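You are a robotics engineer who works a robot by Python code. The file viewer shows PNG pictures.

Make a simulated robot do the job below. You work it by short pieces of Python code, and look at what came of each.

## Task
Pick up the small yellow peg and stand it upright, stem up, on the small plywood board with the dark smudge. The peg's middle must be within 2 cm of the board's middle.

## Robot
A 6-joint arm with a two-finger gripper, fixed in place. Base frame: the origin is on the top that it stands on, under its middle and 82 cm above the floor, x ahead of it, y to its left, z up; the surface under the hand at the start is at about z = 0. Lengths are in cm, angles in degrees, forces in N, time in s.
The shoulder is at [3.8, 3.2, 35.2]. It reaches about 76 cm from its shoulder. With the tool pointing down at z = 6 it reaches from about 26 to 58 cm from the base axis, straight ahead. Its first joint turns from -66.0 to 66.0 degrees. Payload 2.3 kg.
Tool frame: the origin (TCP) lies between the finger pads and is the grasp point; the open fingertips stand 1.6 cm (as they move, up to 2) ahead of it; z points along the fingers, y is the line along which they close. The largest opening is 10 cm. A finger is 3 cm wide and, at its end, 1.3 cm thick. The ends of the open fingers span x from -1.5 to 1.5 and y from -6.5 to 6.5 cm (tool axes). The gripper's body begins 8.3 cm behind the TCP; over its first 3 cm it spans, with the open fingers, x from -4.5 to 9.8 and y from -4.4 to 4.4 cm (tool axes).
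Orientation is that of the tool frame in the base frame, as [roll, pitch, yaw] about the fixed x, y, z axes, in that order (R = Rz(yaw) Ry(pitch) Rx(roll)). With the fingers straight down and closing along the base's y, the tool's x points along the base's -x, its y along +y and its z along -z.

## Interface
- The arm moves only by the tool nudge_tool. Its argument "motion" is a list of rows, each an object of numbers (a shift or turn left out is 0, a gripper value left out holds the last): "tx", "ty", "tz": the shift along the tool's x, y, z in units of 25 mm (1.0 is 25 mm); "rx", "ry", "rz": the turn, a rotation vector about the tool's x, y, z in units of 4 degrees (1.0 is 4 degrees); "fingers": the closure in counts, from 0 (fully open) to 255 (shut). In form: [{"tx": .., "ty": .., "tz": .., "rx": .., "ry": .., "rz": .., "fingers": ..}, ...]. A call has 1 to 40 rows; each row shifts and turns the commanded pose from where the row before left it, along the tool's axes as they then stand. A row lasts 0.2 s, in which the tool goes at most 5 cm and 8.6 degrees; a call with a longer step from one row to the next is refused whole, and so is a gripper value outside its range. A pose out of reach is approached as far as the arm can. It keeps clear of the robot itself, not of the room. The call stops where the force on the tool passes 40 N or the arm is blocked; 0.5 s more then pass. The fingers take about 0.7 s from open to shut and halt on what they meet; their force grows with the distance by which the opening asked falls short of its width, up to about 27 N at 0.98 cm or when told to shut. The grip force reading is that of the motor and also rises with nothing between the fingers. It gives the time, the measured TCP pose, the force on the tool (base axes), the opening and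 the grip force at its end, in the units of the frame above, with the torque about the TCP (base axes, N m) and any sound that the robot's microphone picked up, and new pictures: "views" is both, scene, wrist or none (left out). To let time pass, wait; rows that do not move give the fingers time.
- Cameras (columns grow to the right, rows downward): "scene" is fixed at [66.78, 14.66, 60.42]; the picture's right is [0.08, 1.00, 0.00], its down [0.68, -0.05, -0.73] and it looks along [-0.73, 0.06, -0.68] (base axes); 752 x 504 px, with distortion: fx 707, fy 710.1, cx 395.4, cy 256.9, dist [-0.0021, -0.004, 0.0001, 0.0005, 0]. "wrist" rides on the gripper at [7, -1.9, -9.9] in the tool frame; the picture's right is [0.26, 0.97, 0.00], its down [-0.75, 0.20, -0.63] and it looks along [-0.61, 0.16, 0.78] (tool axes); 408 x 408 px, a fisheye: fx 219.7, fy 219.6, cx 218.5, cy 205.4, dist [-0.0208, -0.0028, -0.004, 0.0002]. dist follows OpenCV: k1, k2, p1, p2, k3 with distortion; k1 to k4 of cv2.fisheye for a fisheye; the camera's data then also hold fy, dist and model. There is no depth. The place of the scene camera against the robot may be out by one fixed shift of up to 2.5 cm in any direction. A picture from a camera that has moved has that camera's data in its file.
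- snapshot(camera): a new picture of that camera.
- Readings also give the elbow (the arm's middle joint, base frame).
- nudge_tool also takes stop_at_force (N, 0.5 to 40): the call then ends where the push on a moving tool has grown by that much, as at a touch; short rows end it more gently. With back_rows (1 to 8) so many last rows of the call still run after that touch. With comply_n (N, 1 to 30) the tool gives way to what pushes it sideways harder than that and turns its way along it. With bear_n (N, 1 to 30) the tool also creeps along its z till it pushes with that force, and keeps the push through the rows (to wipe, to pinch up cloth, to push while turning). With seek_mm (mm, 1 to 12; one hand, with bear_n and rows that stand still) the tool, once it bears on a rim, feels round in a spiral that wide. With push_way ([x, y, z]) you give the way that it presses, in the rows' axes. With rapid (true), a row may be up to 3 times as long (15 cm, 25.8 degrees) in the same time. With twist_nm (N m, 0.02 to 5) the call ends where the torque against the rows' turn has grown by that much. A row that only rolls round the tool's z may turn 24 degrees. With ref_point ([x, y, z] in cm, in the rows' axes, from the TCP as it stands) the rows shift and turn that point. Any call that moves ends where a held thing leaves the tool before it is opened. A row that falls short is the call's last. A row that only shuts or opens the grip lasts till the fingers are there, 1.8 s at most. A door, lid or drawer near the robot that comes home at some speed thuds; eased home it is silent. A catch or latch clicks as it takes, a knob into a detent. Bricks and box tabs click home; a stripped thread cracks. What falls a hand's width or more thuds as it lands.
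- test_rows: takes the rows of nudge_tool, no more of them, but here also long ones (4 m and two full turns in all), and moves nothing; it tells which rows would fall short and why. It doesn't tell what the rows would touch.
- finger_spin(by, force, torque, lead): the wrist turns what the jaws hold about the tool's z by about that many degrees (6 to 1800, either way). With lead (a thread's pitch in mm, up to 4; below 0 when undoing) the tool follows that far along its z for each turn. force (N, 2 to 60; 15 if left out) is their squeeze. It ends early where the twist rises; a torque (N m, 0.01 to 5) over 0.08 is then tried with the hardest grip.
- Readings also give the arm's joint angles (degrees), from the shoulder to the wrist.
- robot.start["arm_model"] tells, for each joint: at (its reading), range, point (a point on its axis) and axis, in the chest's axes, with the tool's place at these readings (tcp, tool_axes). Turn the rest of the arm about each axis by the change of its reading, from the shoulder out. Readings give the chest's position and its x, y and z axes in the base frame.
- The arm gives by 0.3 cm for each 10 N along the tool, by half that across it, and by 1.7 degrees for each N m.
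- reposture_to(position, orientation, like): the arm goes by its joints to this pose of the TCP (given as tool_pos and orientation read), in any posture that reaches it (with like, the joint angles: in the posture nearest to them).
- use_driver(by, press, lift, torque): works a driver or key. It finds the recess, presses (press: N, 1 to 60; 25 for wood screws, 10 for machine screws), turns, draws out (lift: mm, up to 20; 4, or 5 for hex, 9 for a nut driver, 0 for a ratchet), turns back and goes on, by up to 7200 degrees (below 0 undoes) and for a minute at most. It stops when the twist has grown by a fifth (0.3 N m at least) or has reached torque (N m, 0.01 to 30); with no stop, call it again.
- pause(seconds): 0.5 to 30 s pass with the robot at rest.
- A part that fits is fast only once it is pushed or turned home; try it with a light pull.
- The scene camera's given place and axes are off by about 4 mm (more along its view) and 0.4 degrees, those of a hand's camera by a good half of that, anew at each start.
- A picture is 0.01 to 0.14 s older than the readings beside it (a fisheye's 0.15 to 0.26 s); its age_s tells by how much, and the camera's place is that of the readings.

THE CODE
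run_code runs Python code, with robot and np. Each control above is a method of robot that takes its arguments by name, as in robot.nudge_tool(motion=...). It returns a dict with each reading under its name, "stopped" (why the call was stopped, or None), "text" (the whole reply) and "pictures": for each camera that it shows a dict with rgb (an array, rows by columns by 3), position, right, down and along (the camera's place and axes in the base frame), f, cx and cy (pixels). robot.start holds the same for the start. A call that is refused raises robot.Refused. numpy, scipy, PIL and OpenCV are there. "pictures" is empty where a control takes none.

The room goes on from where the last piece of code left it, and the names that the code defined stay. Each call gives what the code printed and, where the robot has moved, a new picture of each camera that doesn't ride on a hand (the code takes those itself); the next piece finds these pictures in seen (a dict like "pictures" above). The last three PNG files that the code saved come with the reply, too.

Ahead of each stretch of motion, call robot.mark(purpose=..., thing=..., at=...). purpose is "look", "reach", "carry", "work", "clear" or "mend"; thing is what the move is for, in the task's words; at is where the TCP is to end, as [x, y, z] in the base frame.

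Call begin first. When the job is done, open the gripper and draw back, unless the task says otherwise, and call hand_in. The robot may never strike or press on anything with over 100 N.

Request:
begin()

```text
The code runs in /workdir/runs/start0.
time: 0.0
tool_pos: [33.86, 28.71, 31.49]
orientation: [-179.9, 0.1, -179.9]
force: [-0.2, 0.0, 0.1]
wrist_torque: [-0.01, -0.01, -0.02]
finger_gap: 10.01
grasp_force: 0.1
joint angles: [-40.3, 27.7, 0.0, 86.4, -0.1, 65.9, 40.4]
elbow: [16.05, 13.41, 60.19]
chest position: [-0.04, -0.03, 35.21]
chest axes: [[1.0, 0.0, 0.0], [0.0, 1.0, 0.0], [0.0, 0.0, 1.0]]
at 0 s; pictures: scene
```

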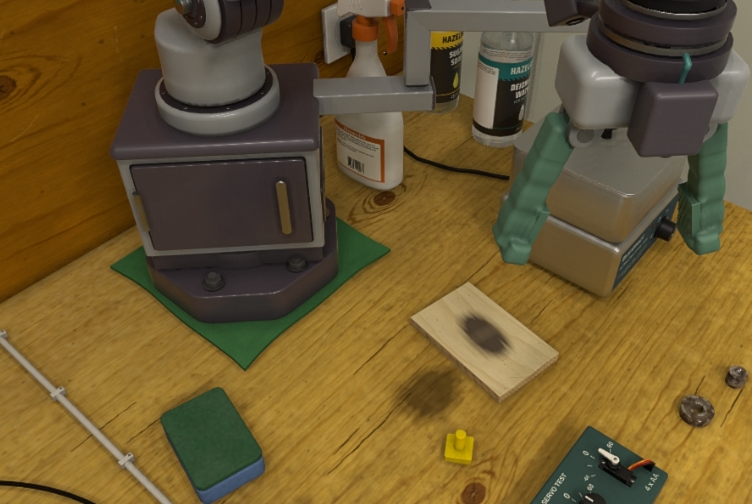

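```python
import numpy as np, cv2
from PIL import Image
print(robot.start.keys())
for k,v in robot.start.items():
    if k!='pictures': print(k, v)
s=robot.snapshot(camera='scene'); w=robot.snapshot(camera='wrist')
for r in (s,w):
    for n,p in r['pictures'].items():
        print(n,{k:v for k,v in p.items() if k!='rgb'})
S=s['pictures']['scene']; W=w['pictures']['wrist']
Image.fromarray(S['rgb']).crop((390,260,590,490)).resize((1000,1150),Image.BICUBIC).save('a.png')
Image.fromarray(W['rgb']).resize((1020,1020),Image.BICUBIC).save('b.png')
```

```text
dict_keys(['stopped', 'text', 'time', 'tool_pos', 'orientation', 'force', 'wrist_torque', 'finger_gap', 'grasp_force', 'joint angles', 'elbow', 'chest position', 'chest axes', 'pictures', 'arm_model'])
stopped None
text time: 0.0
tool_pos: [33.86, 28.71, 31.49]
orientation: [-179.9, 0.1, -179.9]
force: [-0.2, 0.0, 0.1]
wrist_torque: [-0.01, -0.01, -0.02]
finger_gap: 10.01
grasp_force: 0.1
joint angles: [-40.3, 27.7, 0.0, 86.4, -0.1, 65.9, 40.4]
elbow: [16.05, 13.41, 60.19]
chest position: [-0.04, -0.03, 35.21]
chest axes: [[1.0, 0.0, 0.0], [0.0, 1.0, 0.0], [0.0, 0.0, 1.0]]
time 0.0
tool_pos [33.86, 28.71, 31.49]
orientation [-179.9, 0.1, -179.9]
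force [-0.2, 0.0, 0.1]
wrist_torque [-0.01, -0.01, -0.02]
finger_gap 10.01
grasp_force 0.1
joint angles [-40.3, 27.7, 0.0, 86.4, -0.1, 65.9, 40.4]
elbow [16.05, 13.41, 60.19]
chest position [-0.04, -0.03, 35.21]
chest axes [[1.0, 0.0, 0.0], [0.0, 1.0, 0.0], [0.0, 0.0, 1.0]]
arm_model {'at': [-40.35, 27.67, 0.0, 86.44, -0.11, 65.85, 40.4], 'range': [[-64.0, 64.0], [-84.0, 118.0], [0.0, 0.0], [2.0, 147.0], [-164.0, 164.0], [-115.0, 115.0], [-172.0, 172.0]], 'point': [[0.0, 0.0, -11.2], [3.81, 3.24, 0.0], [6.96, 5.92, 7.89], [16.08, 13.66, 25.09], [22.3, 18.95, 24.3], [33.8, 28.71, 17.54], [33.81, 28.7, 11.24]], 'axis': [[0.0, 0.0, -1.0], [-0.6474, 0.7621, 0.0], [0.0, 0.0, 0.0], [-0.6474, 0.7621, 0.0], [0.6956, 0.5909, -0.4086], [-0.648, 0.7616, -0.0017], [0.0015, -0.001, -1.0]], 'slides': [False, False, False, False, False, False, False], 'tcp': [33.83, 28.69, -3.76], 'tool_axes': [[-1.0, 0.0002, -0.0015], [0.0002, 1.0, -0.001], [0.0015, -0.001, -1.0]]}
scene {'position': array([66.78, 14.66, 60.42]), 'right': array([0.0807, 0.9967, 0.    ]), 'down': array([ 0.6773, -0.0548, -0.7337]), 'along': array([-0.7313,  0.0592, -0.6795]), 'f': 707.0, 'cx': 395.4, 'cy': 256.9, 'fy': 710.1, 'dist': array([-0.0021, -0.004 ,  0.0001,  0.0005,  0.    ]), 'model': 'radial', 'age_s': 0.078}
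wrist {'position': array([26.8 , 26.81, 41.41]), 'right': array([-0.2574,  0.9663, -0.0026]), 'down': array([0.75  , 0.2014, 0.6301]), 'along': array([ 0.6094,  0.1602, -0.7765]), 'f': 219.7, 'cx': 218.5, 'cy': 205.4, 'fy': 219.6, 'dist': array([-0.0208, -0.0028, -0.004 ,  0.0002]), 'model': 'fisheye', 'age_s': 0.168}
at 0 s; pictures: a.png, b.png
```

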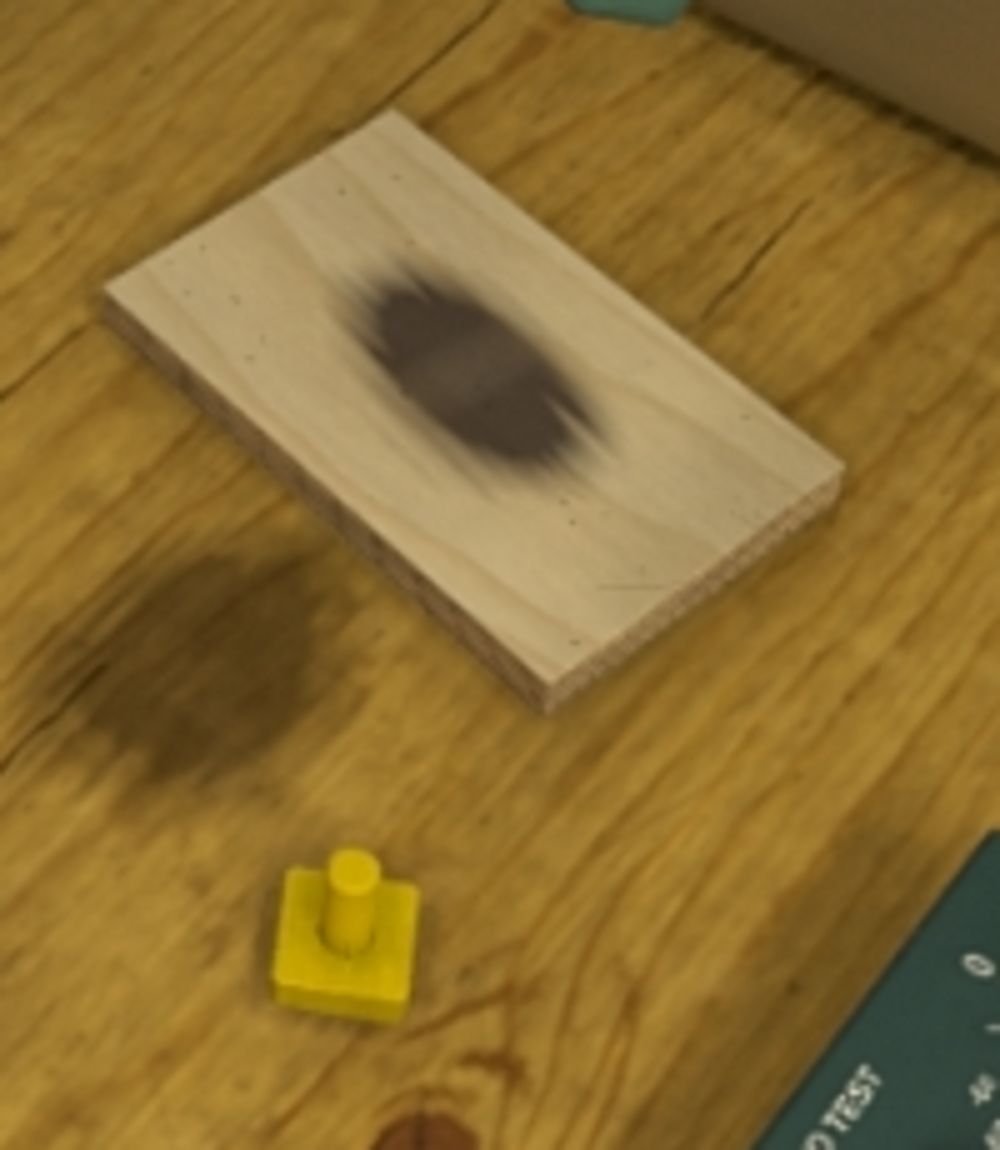

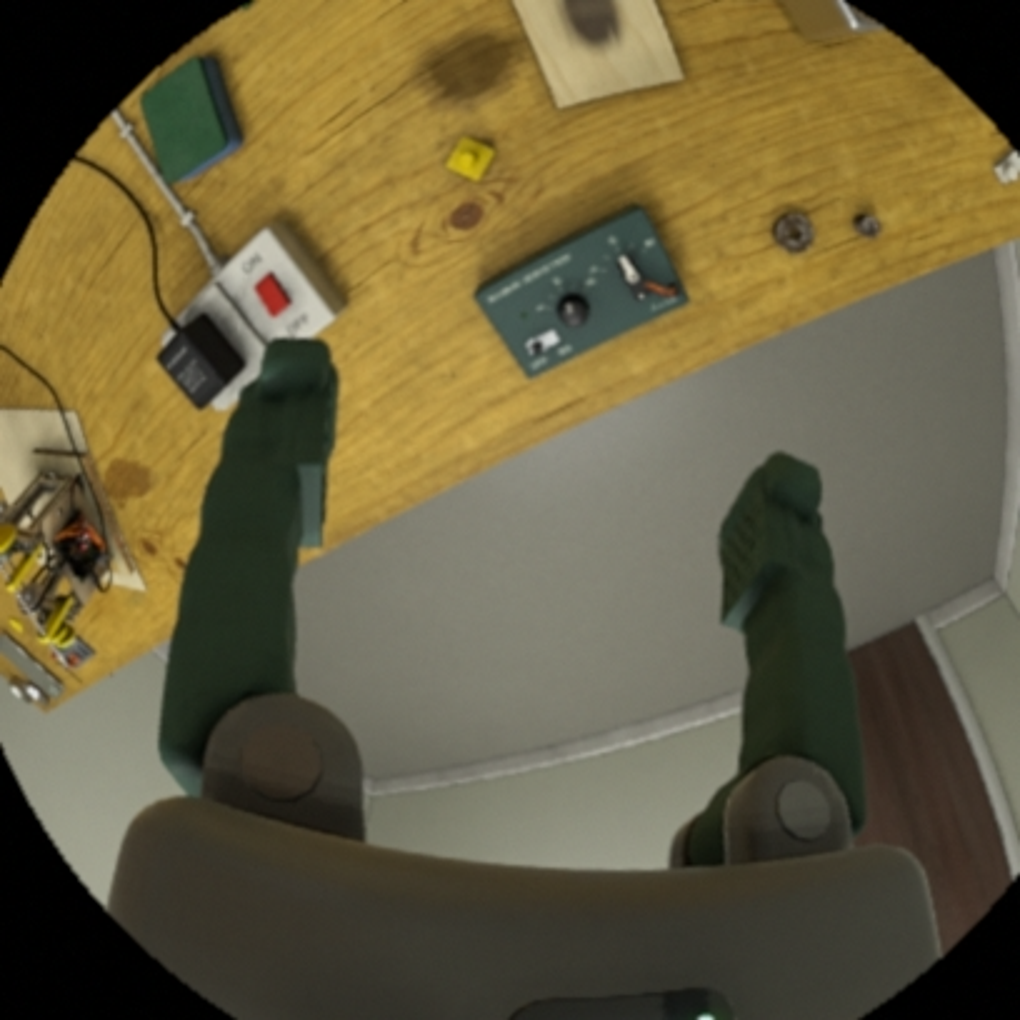

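```python
def ray(P,u,v):
    K=np.array([[P['f'],0,P['cx']],[0,P['fy'],P['cy']],[0,0,1.]])
    pt=np.array([[[u,v]]],float)
    if P['model']=='fisheye': n=cv2.fisheye.undistortPoints(pt,K,np.array(P['dist'],float))[0,0]
    else: n=cv2.undistortPoints(pt,K,np.array(P['dist'],float))[0,0]
    d=n[0]*P['right']+n[1]*P['down']+P['along']
    return np.array(P['position'],float), d/np.linalg.norm(d)
def onz(P,u,v,z):
    o,d=ray(P,u,v); return o+d*(z-o[2])/d[2]
def proj(P,X):
    X=np.atleast_2d(X)-P['position']
    c=np.stack([X@P['right'],X@P['down'],X@P['along']],1)
    K=np.array([[P['f'],0,P['cx']],[0,P['fy'],P['cy']],[0,0,1.]])
    if P['model']=='fisheye': return cv2.fisheye.projectPoints(c[None],np.zeros(3),np.zeros(3),K,np.array(P['dist'],float))[0][0]
    return cv2.projectPoints(c,np.zeros(3),np.zeros(3),K,np.array(P['dist'],float))[0][:,0]
def tri(*rs):
    A=np.zeros((3,3));b=np.zeros(3)
    for o,d in rs:
        M=np.eye(3)-np.outer(d,d);A+=M;b+=M@o
    X=np.linalg.solve(A,b)
    return X,[round(float(np.linalg.norm(np.cross(X-o,d))),2) for o,d in rs]
np.set_printoptions(precision=2,suppress=True)
sa=lambda x,y:(390+(x+.5)/5-.5,260+(y+.5)/5-.5)
wb=lambda x,y:((x+.5)/2.5-.5,(y+.5)/2.5-.5)
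bc=[(105,289),(394,108),(845,466),(548,686)]
for c in bc: print('board',onz(S,*sa(*c),0.9))
for c in [(288,869),(420,884),(409,1003),(273,985)]: print('peg',onz(S,*sa(*c),0.9))
print(tri(ray(S,*sa(548,686)),ray(W,*wb(559,106))))
print(tri(ray(S,*sa(845,466)),ray(W,*wb(683,77))))
print('peg',tri(ray(S,*sa(347,935)),ray(W,*wb(471,159))))
print('pegtop',tri(ray(S,*sa(354,870)),ray(W,*wb(469,157))))
print('knot',tri(ray(S,474,493),ray(W,*wb(466,216))))
print('nut',tri(ray(S,697,407),ray(W,*wb(794,231))))
print(onz(W,*wb(471,159),0.9),onz(W,*wb(466,216),0),onz(S,474,493,0))
Image.fromarray(W['rgb']).crop((160,0,290,100)).resize((1300,1000),Image.BICUBIC).save('b.png')
Image.fromarray(S['rgb']).crop((430,415,490,475)).resize((900,900),Image.BICUBIC).save('a.png')
```

```text
board [12.89 20.75  0.9 ]
board [ 7.67 28.19  0.9 ]
board [19.29 36.2   0.9 ]
board [24.45 28.72  0.9 ]
peg [28.31 22.85  0.9 ]
peg [28.85 25.36  0.9 ]
peg [31.4  24.74  0.9 ]
peg [30.82 22.22  0.9 ]
(array([24.16, 27.72,  1.03]), [1.04, 1.04])
(array([18.95, 35.26,  0.72]), [1.02, 1.02])
peg (array([29.5 , 22.82,  1.05]), [1.03, 1.03])
pegtop (array([29.28, 22.88,  2.91]), [1.03, 1.03])
knot (array([33.97, 23.48,  0.29]), [1.15, 1.15])
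nut (array([26.94, 47.67,  0.12]), [1.01, 1.01])
[29.13 21.84  0.9 ] [33.62 22.37  0.  ] [34.26 24.59  0.  ]
at 0 s; pictures: b.png, a.png
```

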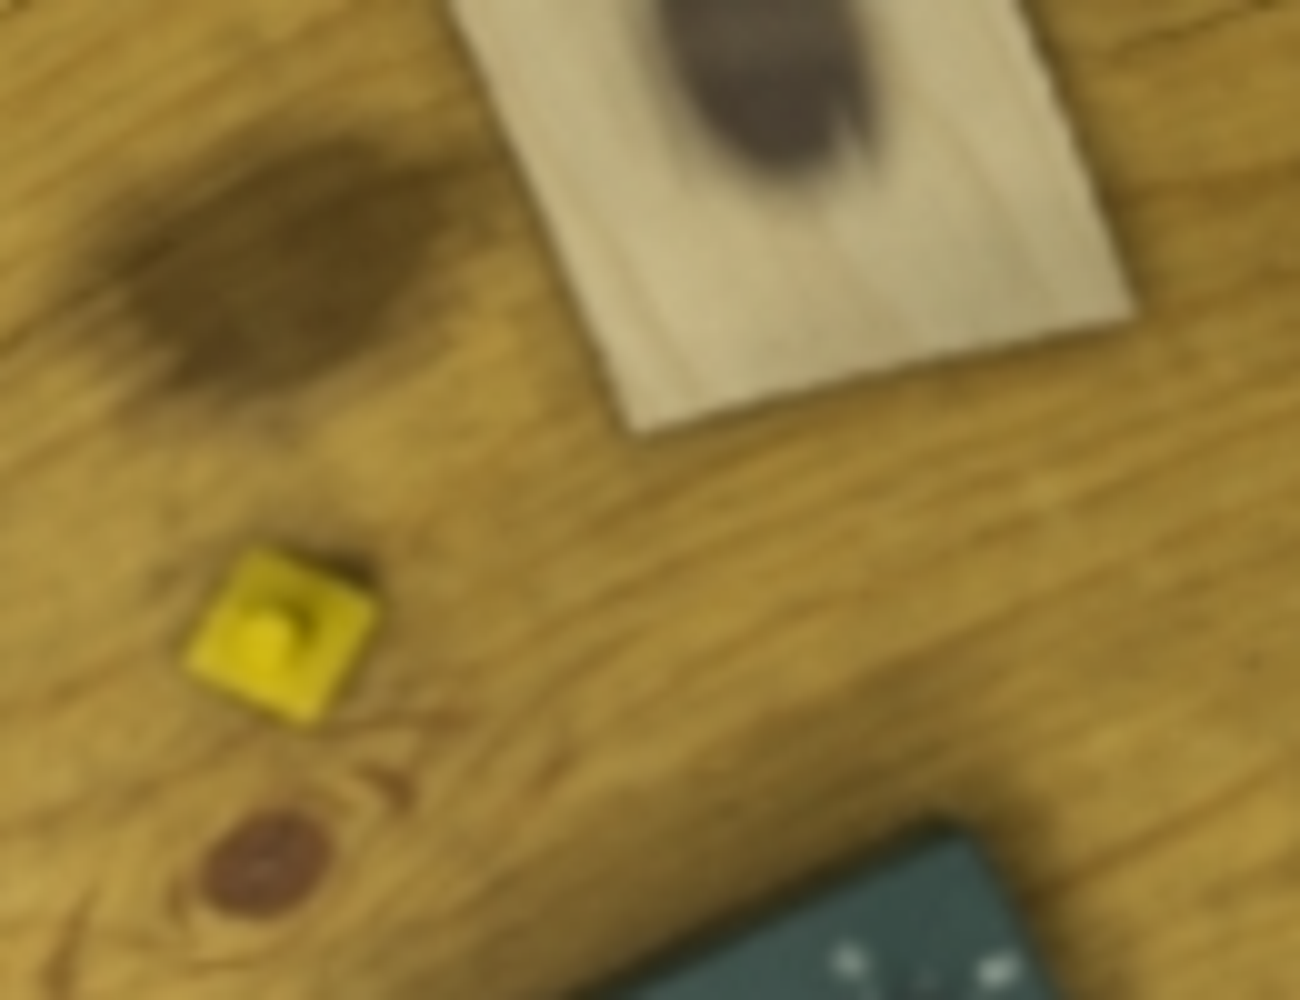

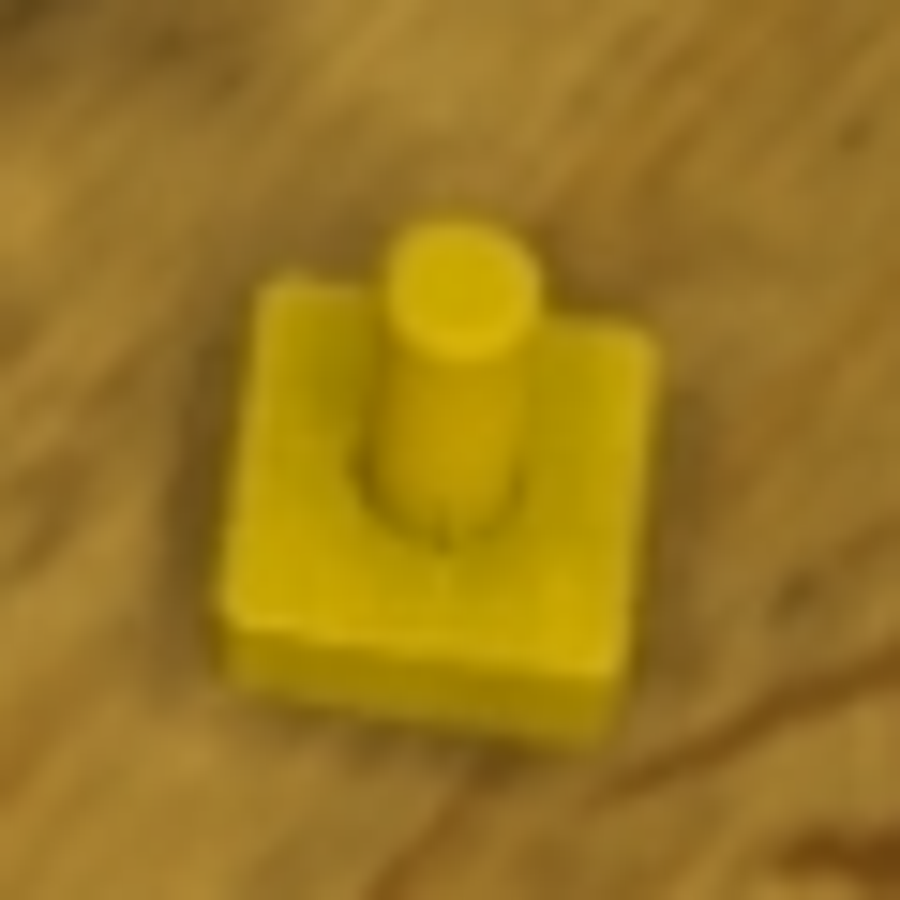

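```python
Image.fromarray(S['rgb']).crop((280,0,752,320)).resize((1416,960),Image.BICUBIC).save('a.png')
Image.fromarray(S['rgb']).resize((1504,1008),Image.BICUBIC).save('b.png')
for n,c in dict(hp1=(605,298),hp2=(530,262),hp3=(672,235),mat1=(390,250),mat2=(245,368),mat3=(111,266),spray=(372,188),servo=(590,430)).items(): print(n,onz(S,*c,0))
print(proj(S,np.array([[0,0,0],[0,0,20],[0,0,24],[3.8,3.2,35.2],[33.86,28.71,31.49]])+[0.6,2,0]))
for z in (15,18,20,22): print(z,onz(S,320,85,z),onz(S,430,85,z))
```

```text
hp1 [10.86 44.07  0.  ]
hp2 [ 4.04 36.59  0.  ]
hp3 [ 0.49 56.12  0.  ]
mat1 [ 0.42 19.34  0.  ]
mat2 [17.91  2.37  0.  ]
mat3 [  0.55 -15.41   0.  ]
spray [-12.65  17.79   0.  ]
servo [28.49 37.19  0.  ]
[[252.32 258.51]
 [226.48 120.15]
 [220.16  86.26]
 [231.21  -8.05]
 [609.4  232.13]]
15 [-15.03  11.59  15.  ] [-13.89  25.63  15.  ]
18 [-9.63 11.79 18.  ] [-8.56 24.91 18.  ]
20 [-6.03 11.93 20.  ] [-5.01 24.42 20.  ]
22 [-2.43 12.07 22.  ] [-1.46 23.94 22.  ]
at 0 s; pictures: a.png, b.png
```

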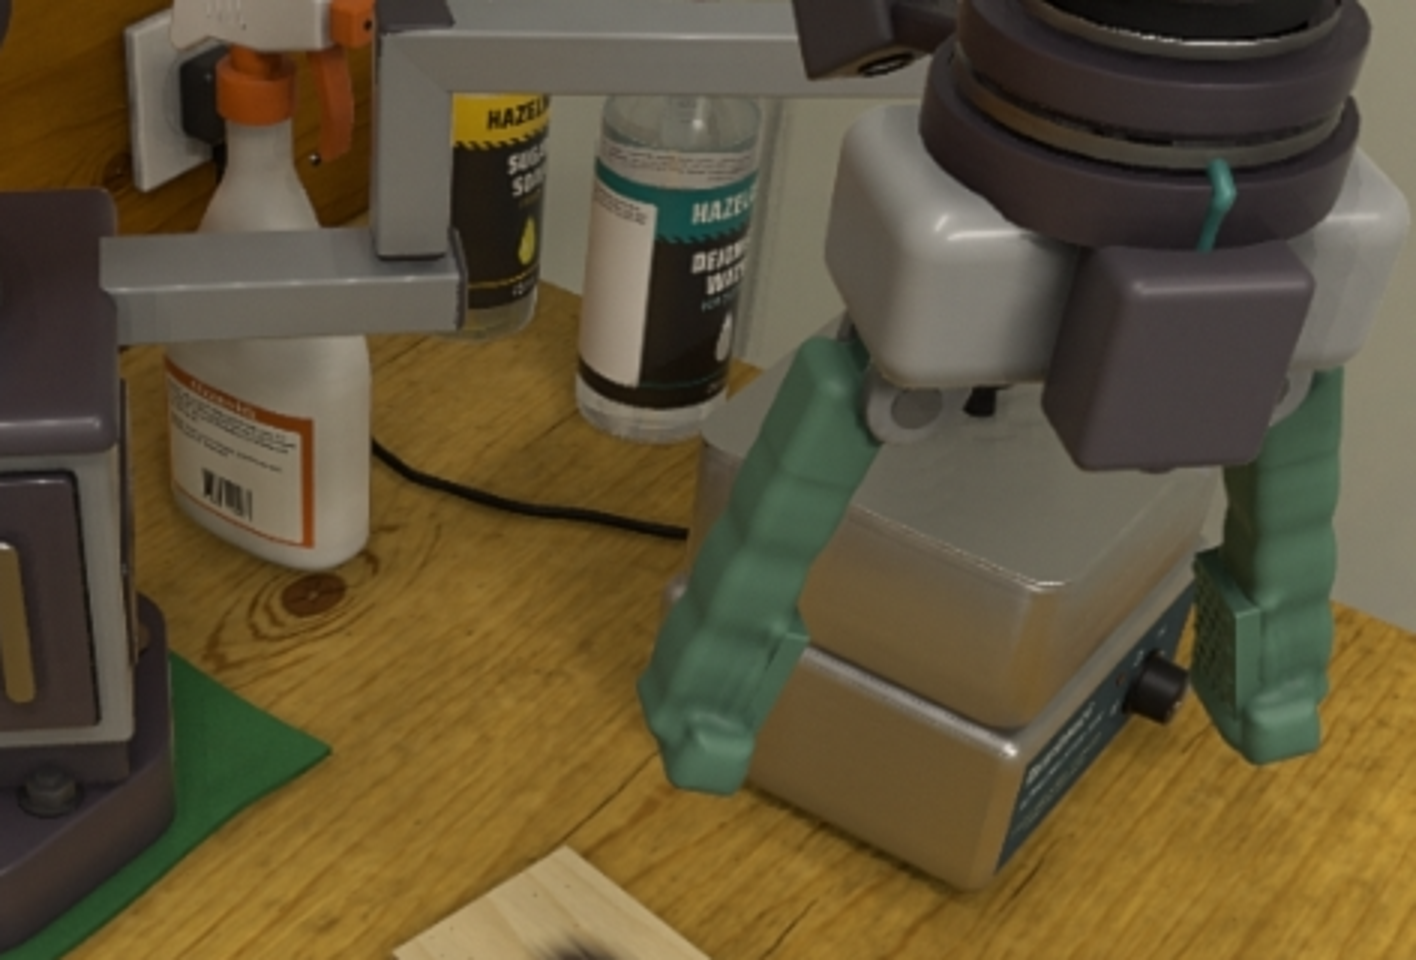

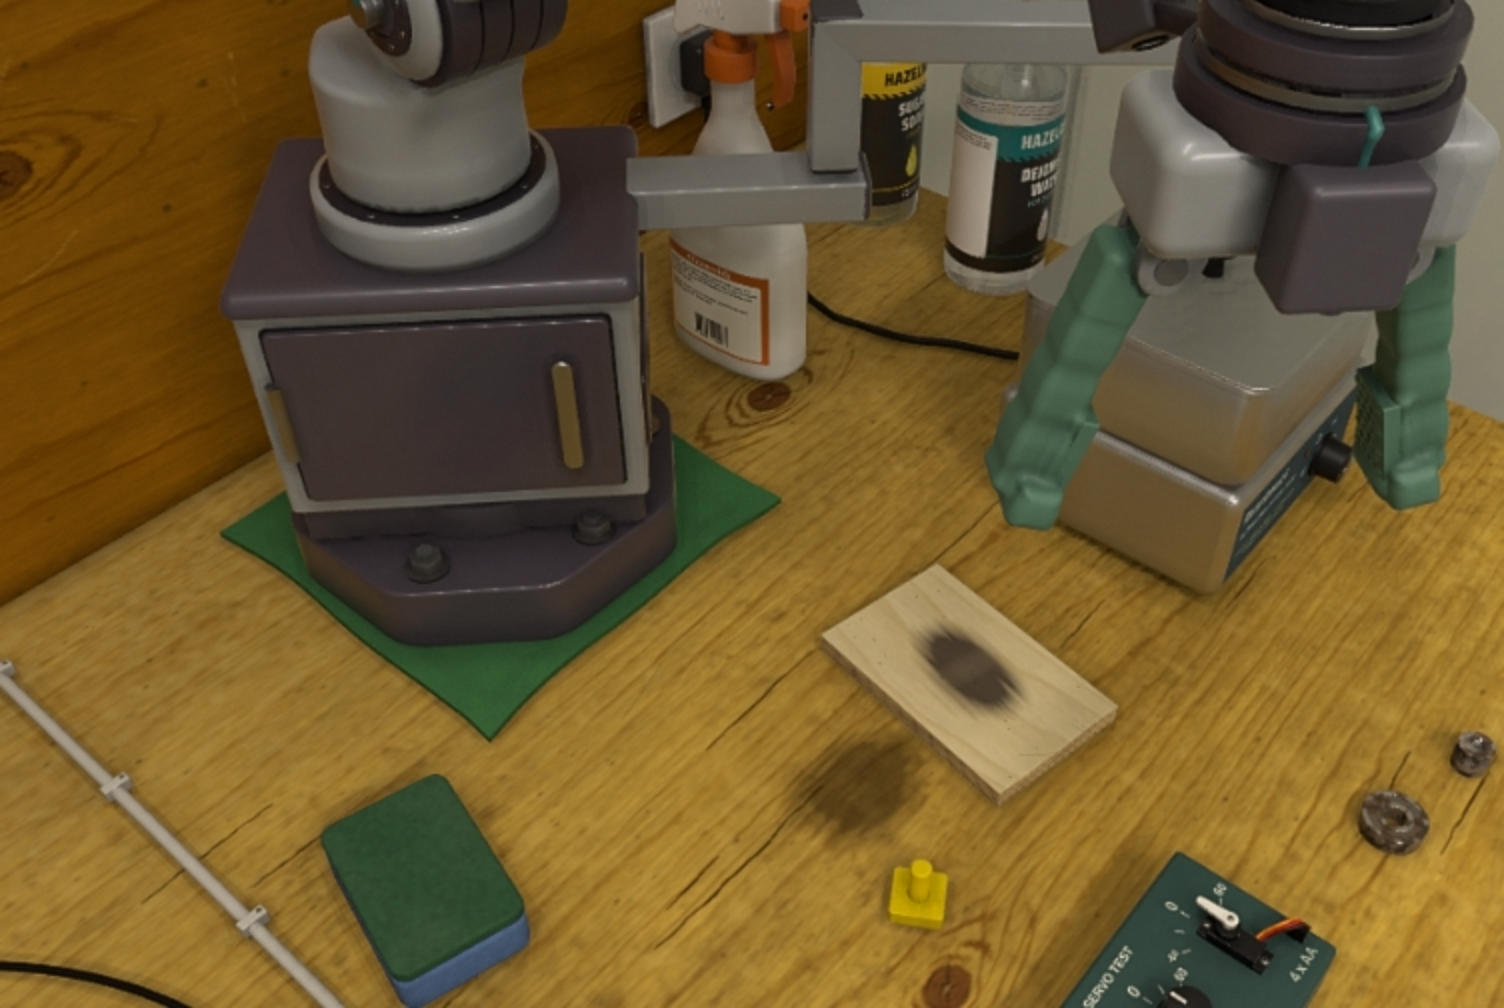

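```python
from scipy.spatial.transform import Rotation as Rot
def Rof(o): return Rot.from_euler('xyz',o,degrees=True)
def rows_from(p0,R0,poses,fing=None):
    rows=[];p=np.array(p0,float);R=R0
    for i,(q,Q) in enumerate(poses):
        t=R.inv().apply(np.array(q)-p)/2.5; r=np.degrees((R.inv()*Q).as_rotvec())/4
        row=dict(tx=float(t[0]),ty=float(t[1]),tz=float(t[2]),rx=float(r[0]),ry=float(r[1]),rz=float(r[2]))
        if fing is not None: row['fingers']=int(round(fing[i]))
        rows.append(row);p=np.array(q,float);R=Q
    return rows
def ease(n):
    t=np.arange(1,n+1)/n; return 3*t**2-2*t**3
def line(p0,R0,p1,R1,n):
    rv=(R0.inv()*R1).as_rotvec()
    return [(np.array(p0)+(np.array(p1)-np.array(p0))*s,R0*Rot.from_rotvec(rv*s)) for s in ease(n)]
p0=np.array(robot.start['tool_pos']);R0=Rof(robot.start['orientation'])
Rg=Rof([180,0,180])
p1=np.array([29.15,21.85,8.5])
n=11
rows=rows_from(p0,R0,line(p0,R0,p1,Rg,n),150*ease(n))
print(robot.test_rows(motion=rows)['text'])
# check of the whole path
chk=rows_from(p0,R0,[(p1,Rg),([29.15,21.85,3],Rg),([29.15,21.85,8],Rg),([15.5,26.5,8],Rg),([15.5,26.5,3.8],Rg),([15.5,26.5,14],Rg)])
print(robot.test_rows(motion=chk)['text'])
```

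```text
every row is in reach
every row is in reach
at 0 s; pictures: scene
```

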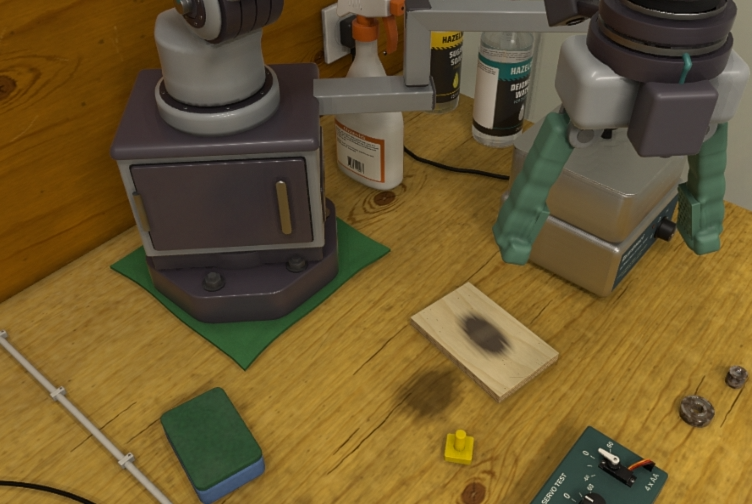

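```python
robot.mark(purpose='reach',thing='small yellow peg',at=[29.15,21.85,8.5])
r=robot.nudge_tool(motion=rows)
print(r['text'])
W1=robot.snapshot(camera='wrist')['pictures']['wrist']; S1=robot.snapshot(camera='scene')['pictures']['scene']
Image.fromarray(W1['rgb']).resize((1224,1224),Image.BICUBIC).save('b.png')
Image.fromarray(S1['rgb']).crop((380,290,560,490)).resize((1080,1200),Image.BICUBIC).save('a.png')
```

```text
time: 3.1
tool_pos: [29.25, 21.92, 8.41]
orientation: [-179.9, 0.0, -180.0]
force: [-0.9, 0.8, -0.5]
wrist_torque: [0.01, -0.02, -0.03]
finger_gap: 4.15
grasp_force: 0.1
joint angles: [-36.9, 48.4, 0.0, 119.7, 0.1, 12.0, 36.8]
elbow: [23.17, 17.44, 52.94]
joints allow a turn about the tool's z of: [130.0, -210.0]
chest position: [-0.04, -0.03, 35.21]
chest axes: [[1.0, 0.0, 0.0], [0.0, 1.0, 0.0], [0.0, 0.0, 1.0]]
at 3 s; pictures: scene, b.png, a.png
```

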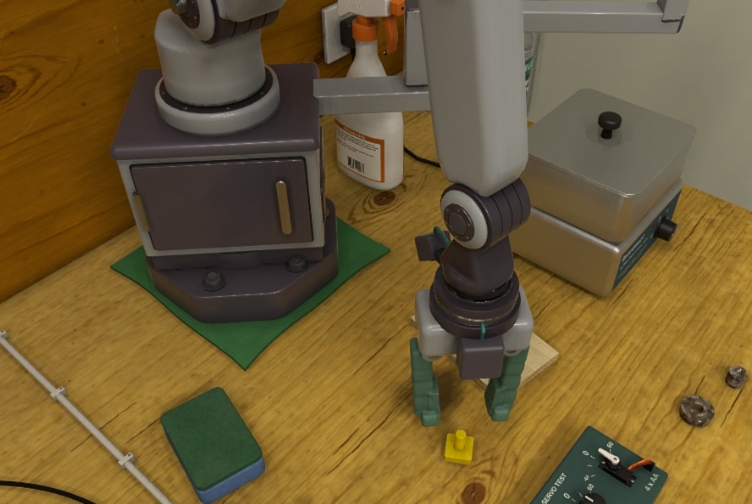

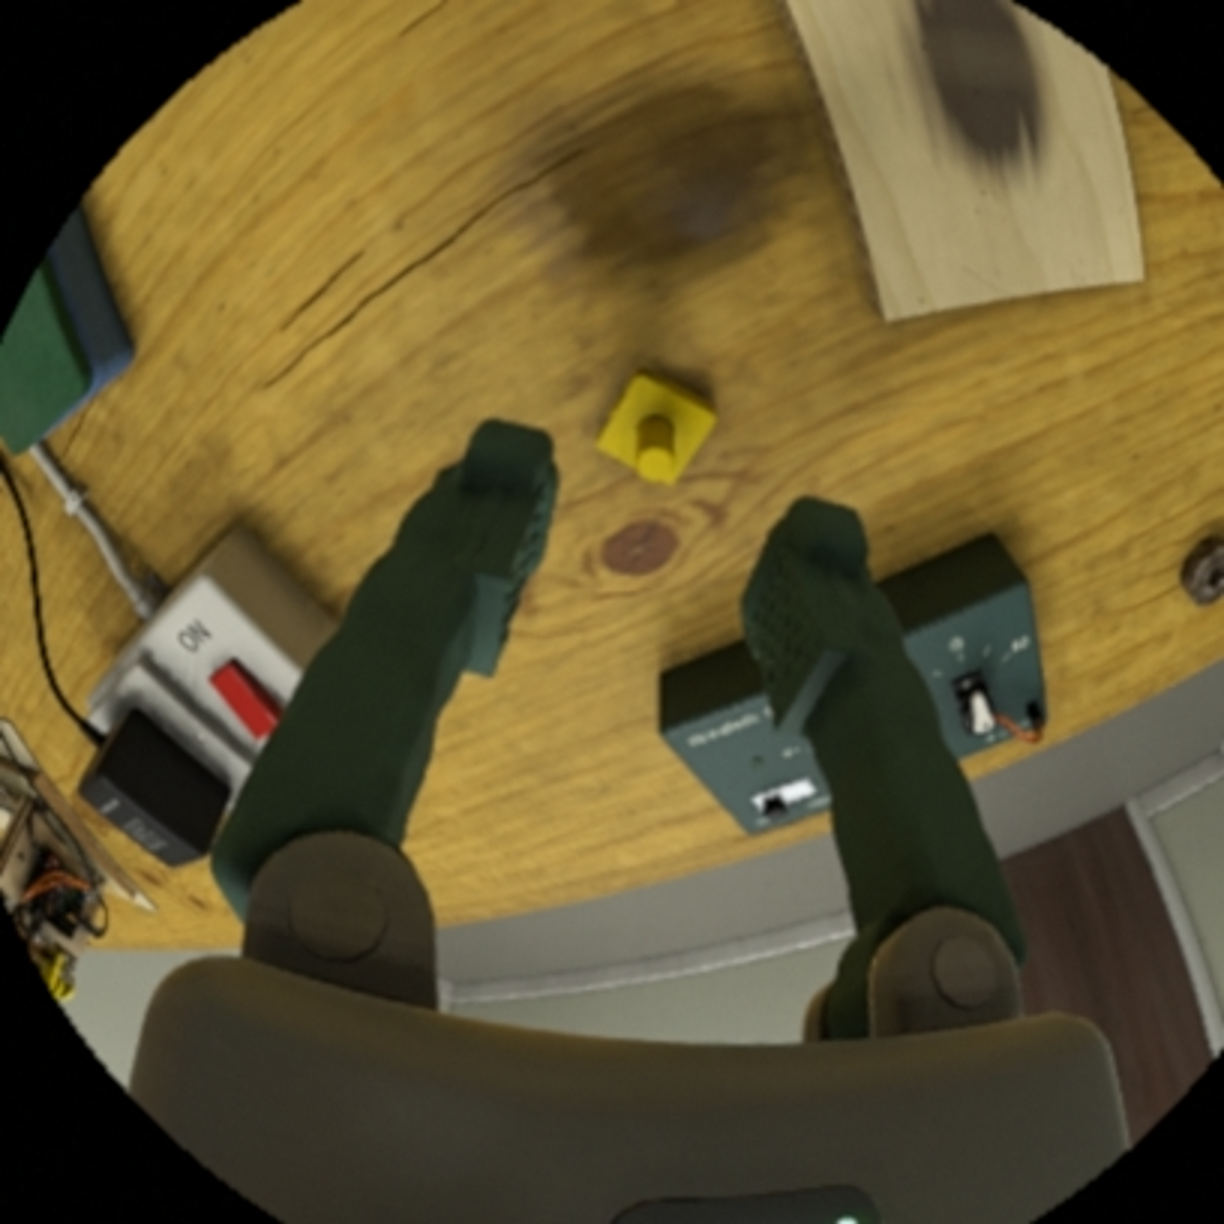

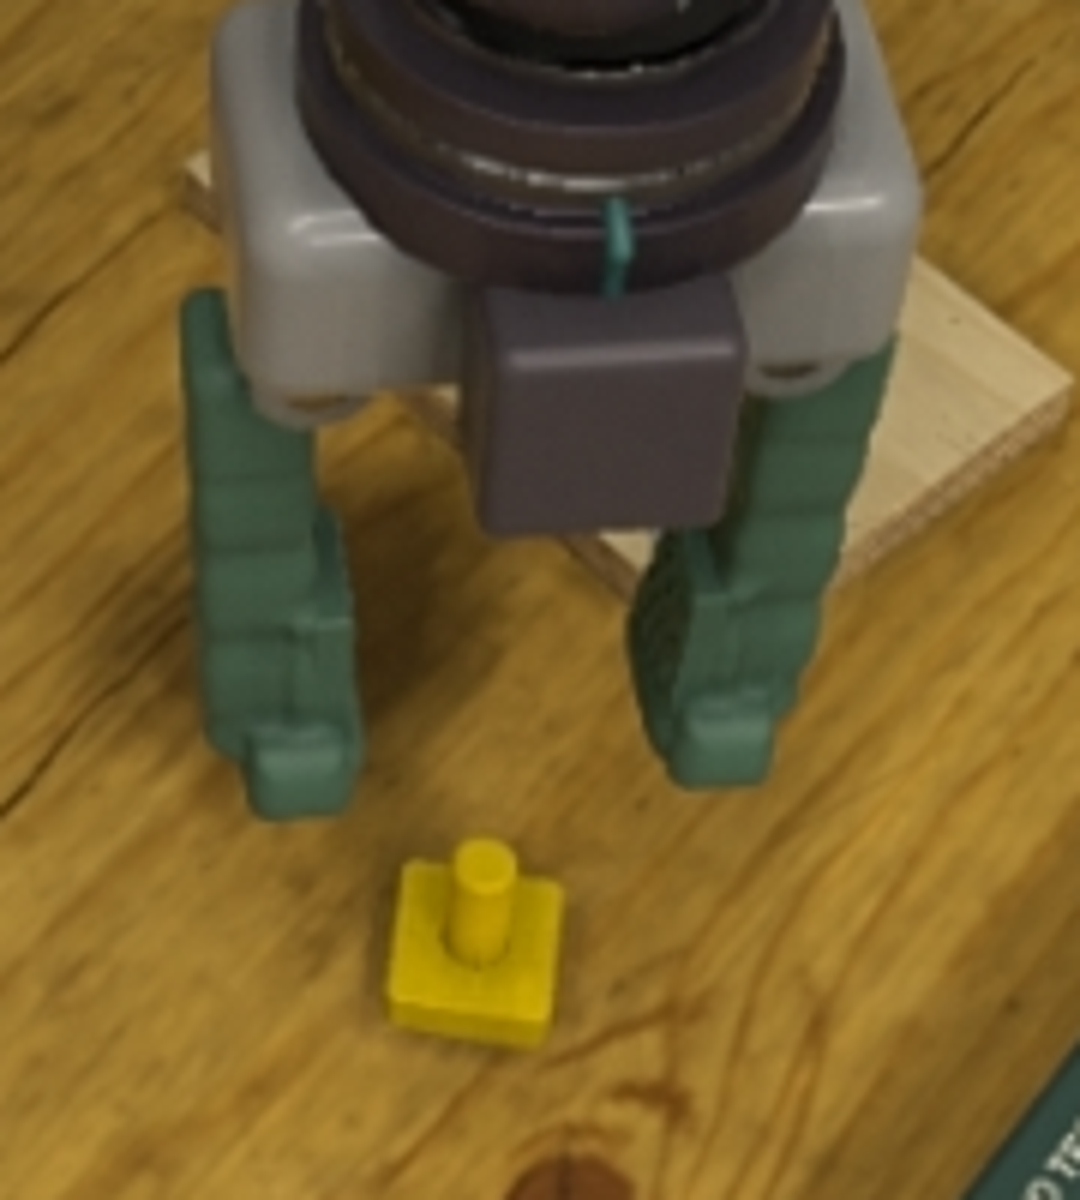

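```python
from scipy.optimize import least_squares
w3=lambda x,y:((x+.5)/3-.5,(y+.5)/3-.5)
w10=lambda x,y:(160+(x+.5)/10-.5,(y+.5)/10-.5)
s15=lambda x,y:(430+(x+.5)/15-.5,415+(y+.5)/15-.5)
obs={'c1':(s15(258,280),w10(255,545),w3(640,374)),
'c2':(s15(662,332),w10(383,600),w3(718,416)),
'c3':(s15(622,682),w10(313,728),w3(672,486)),
'c4':(s15(218,622),w10(182,663),w3(596,445)),
'top':(s15(464,288),w10(268,640),w3(656,463)),
'b1':(sa(548,686),w10(636,436),w3(887,320)),
'b2':(sa(845,466),w10(1136,314),w3(1143,279)),
'knot':((474,493.5),w10(266,863),w3(640,547))}
names=list(obs)
def res(x):
    sh=x[:3];X=x[3:].reshape(-1,3);out=[]
    for k,(P,d) in enumerate(((S,sh),(W,0),(W1,0))):
        out.append((proj(P,X-d)-np.array([obs[n][k] for n in names])).ravel())
    return np.concatenate(out)
x0=np.concatenate([[0,0,0]]+[onz(W1,*obs[n][2],1) for n in names])
f=least_squares(res,x0); sh=f.x[:3];X=f.x[3:].reshape(-1,3)
print('shift',sh,'rms',np.sqrt(np.mean(f.fun**2)))
for n,x in zip(names,X): print(n,x, tri(ray(W,*obs[n][1]),ray(W1,*obs[n][2])))
print('base mid',X[:4].mean(0), np.mean([onz(W1,*obs[n][2],0.85) for n in names[:4]],0), onz(W1,*obs['top'][2],3.0))
Sc=dict(S);Sc['position']=S['position']+sh
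zb=X[5:7,2].mean()
B=np.array([onz(Sc,*sa(*c),zb) for c in bc]);print(B,B.mean(0))
print('board thickness',[ (z,proj(Sc,[X[5,0],X[5,1],X[5,2]-z])) for z in (0,0.6,0.8,1.0)],sa(548,686),sa(545,714))
pm=X[:4].mean(0)
print('peg base thickness',[ (z,proj(Sc,X[2]-[0,0,z])) for z in (0,0.6,0.8,1.0)],s15(622,682),s15(600,750))
im=np.array(Image.fromarray(W1['rgb']).resize((1224,1224),Image.BICUBIC))
tp=np.array(r['tool_pos']);Rt=Rof(r['orientation'])
for sy in (-1,1):
  for z in (-1.5,0,2):
    for xx in (-1.5,0,1.5):
        u=proj(W1,tp+Rt.apply([xx,sy*2.07,z]))[0]; cv2.circle(im,tuple(int(v) for v in (u+.5)*3),3,(255,0,0) if z==2 else (255,255,255),-1)
Image.fromarray(im).crop((400,320,950,780)).resize((1100,920)).save('b.png')
im=np.array(Image.fromarray(S1['rgb']).crop((380,290,560,490)).resize((1080,1200),Image.BICUBIC))
for sy in (-1,1):
  for z in (-1.5,0,2):
    for xx in (-1.5,0,1.5):
        u=proj(Sc,tp+Rt.apply([xx,sy*2.07,z]))[0]-[380,290]; cv2.circle(im,tuple(int(v) for v in (u+.5)*6),4,(255,0,0) if z==2 else (255,255,255),-1)
Image.fromarray(im).save('a.png')
```

```text
shift [-1.16 -1.76 -0.04] rms 0.41276457694594687
c1 [27.47 21.05  1.4 ] (array([27.45, 21.05,  1.57]), [0.06, 0.06])
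c2 [28.08 23.47  1.44] (array([28.04, 23.42,  1.59]), [0.03, 0.03])
c3 [30.56 22.84  1.42] (array([30.64, 22.81,  1.3 ]), [0.07, 0.07])
c4 [29.87 20.4   1.33] (array([29.85, 20.34,  1.47]), [0.12, 0.12])
top [29.   21.95  3.5 ] (array([29.05, 21.92,  3.42]), [0.06, 0.06])
b1 [23.94 26.79  1.8 ] (array([23.98, 26.8 ,  1.78]), [0.08, 0.08])
b2 [19.   34.06  1.92] (array([18.98, 34.13,  1.83]), [0.01, 0.01])
knot [33.43 22.64  0.5 ] (array([33.43, 22.51,  0.54]), [0.1, 0.1])
base mid [29.   21.94  1.4 ] [29.2  22.03  0.85] [29.21 22.02  3.  ]
[[12.63 18.89  1.86]
 [ 7.5  26.2   1.86]
 [18.93 34.08  1.86]
 [24.   26.72  1.86]] [15.76 26.47  1.86]
board thickness [(0, array([[499.67, 396.61]])), (0.6, array([[499.08, 400.19]])), (0.8, array([[498.88, 401.37]])), (1.0, array([[498.69, 402.55]]))] (499.2, 396.8) (498.6, 402.4)
peg base thickness [(0, array([[470.95, 460.07]])), (0.6, array([[470.49, 463.52]])), (0.8, array([[470.34, 464.66]])), (1.0, array([[470.18, 465.79]]))] (471.0, 460.0) (469.5333333333333, 464.5333333333333)
at 3 s; pictures: b.png, a.png
```

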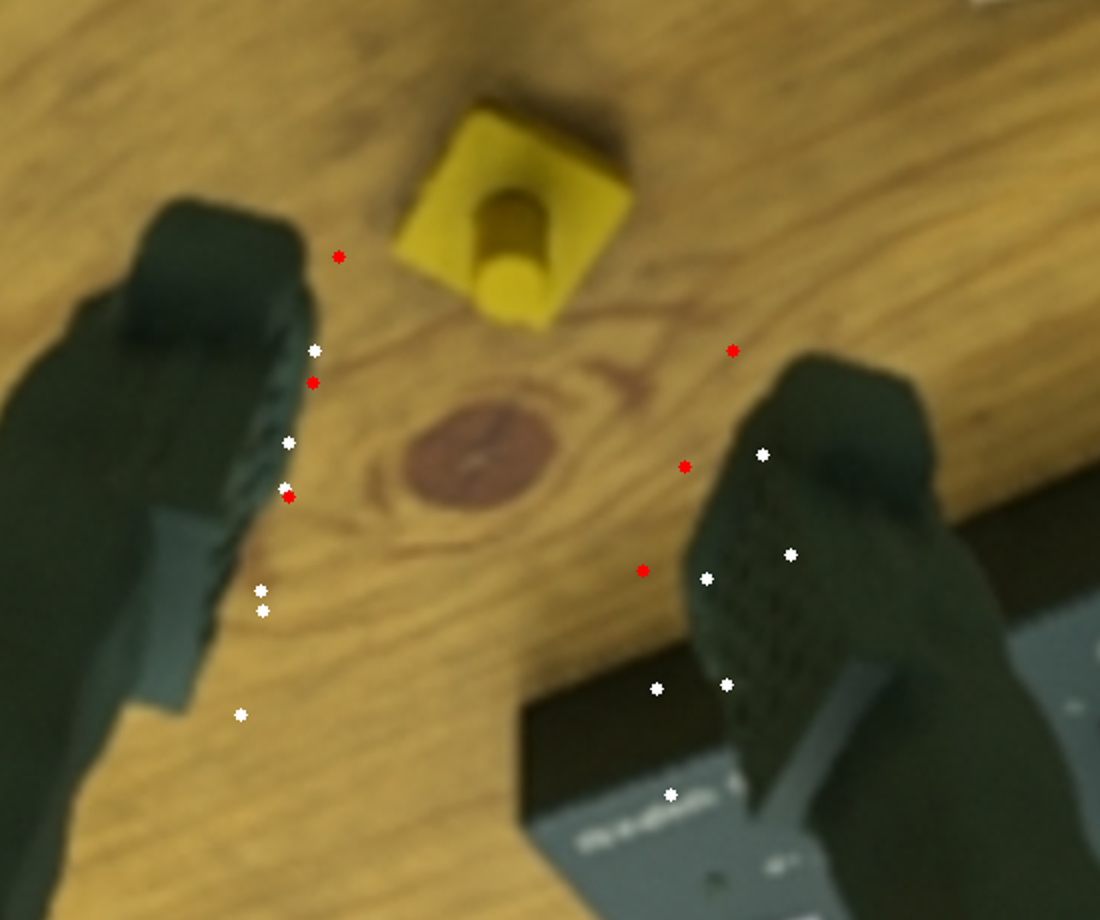

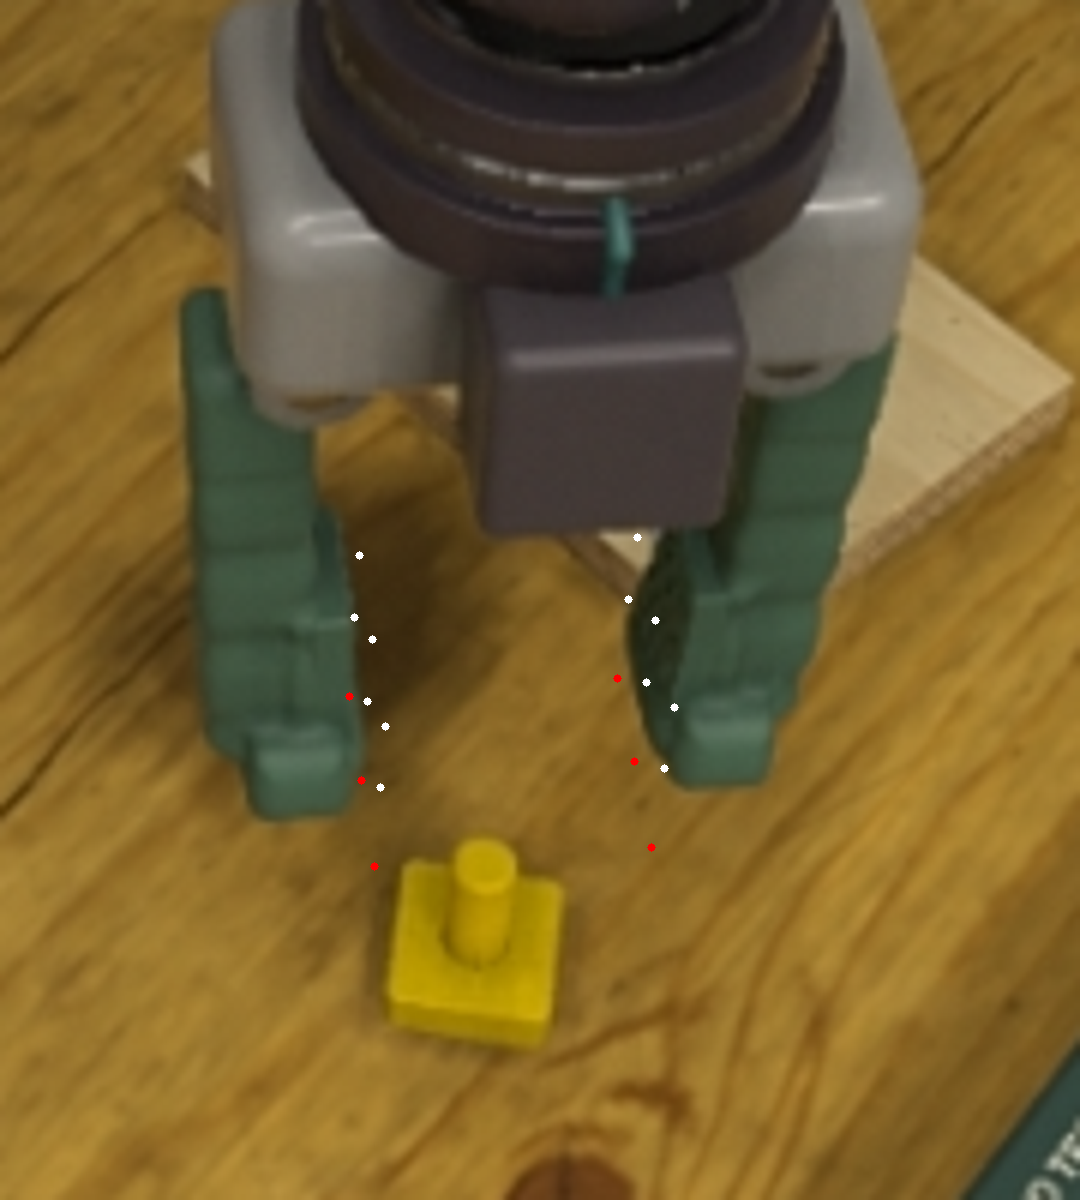

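```python
def cur(r): return np.array(r['tool_pos']),Rof(r['orientation'])
p,R=cur(r)
g=np.array([29.15,21.98,3.3])
robot.mark(purpose='reach',thing='small yellow peg',at=g.tolist())
n=6
r=robot.nudge_tool(motion=rows_from(p,R,line(p,R,g,R,n),150+15*ease(n)))
print(r['text'])
def shots(box=(400,340,530,490),k=8):
    Wn=robot.snapshot(camera='wrist')['pictures']['wrist']; Sn=robot.snapshot(camera='scene')['pictures']['scene']
    Image.fromarray(Wn['rgb']).resize((1224,1224),Image.BICUBIC).save('b.png')
    Image.fromarray(Sn['rgb']).crop(box).resize(((box[2]-box[0])*k,(box[3]-box[1])*k),Image.BICUBIC).save('a.png')
    return Wn,Sn
W2,S2=shots()
```

```text
time: 4.6
tool_pos: [29.11, 21.83, 3.34]
orientation: [-179.9, -0.1, -179.9]
force: [-0.3, -0.1, -0.1]
wrist_torque: [0.0, -0.02, -0.02]
finger_gap: 3.57
grasp_force: 0.0
joint angles: [-37.0, 58.3, 0.0, 116.4, 0.1, 5.5, 36.9]
elbow: [25.16, 18.94, 48.55]
joints allow a turn about the tool's z of: [140.0, -210.0]
chest position: [-0.04, -0.03, 35.21]
chest axes: [[1.0, 0.0, 0.0], [0.0, 1.0, 0.0], [0.0, 0.0, 1.0]]
at 5 s; pictures: scene, b.png, a.png
```

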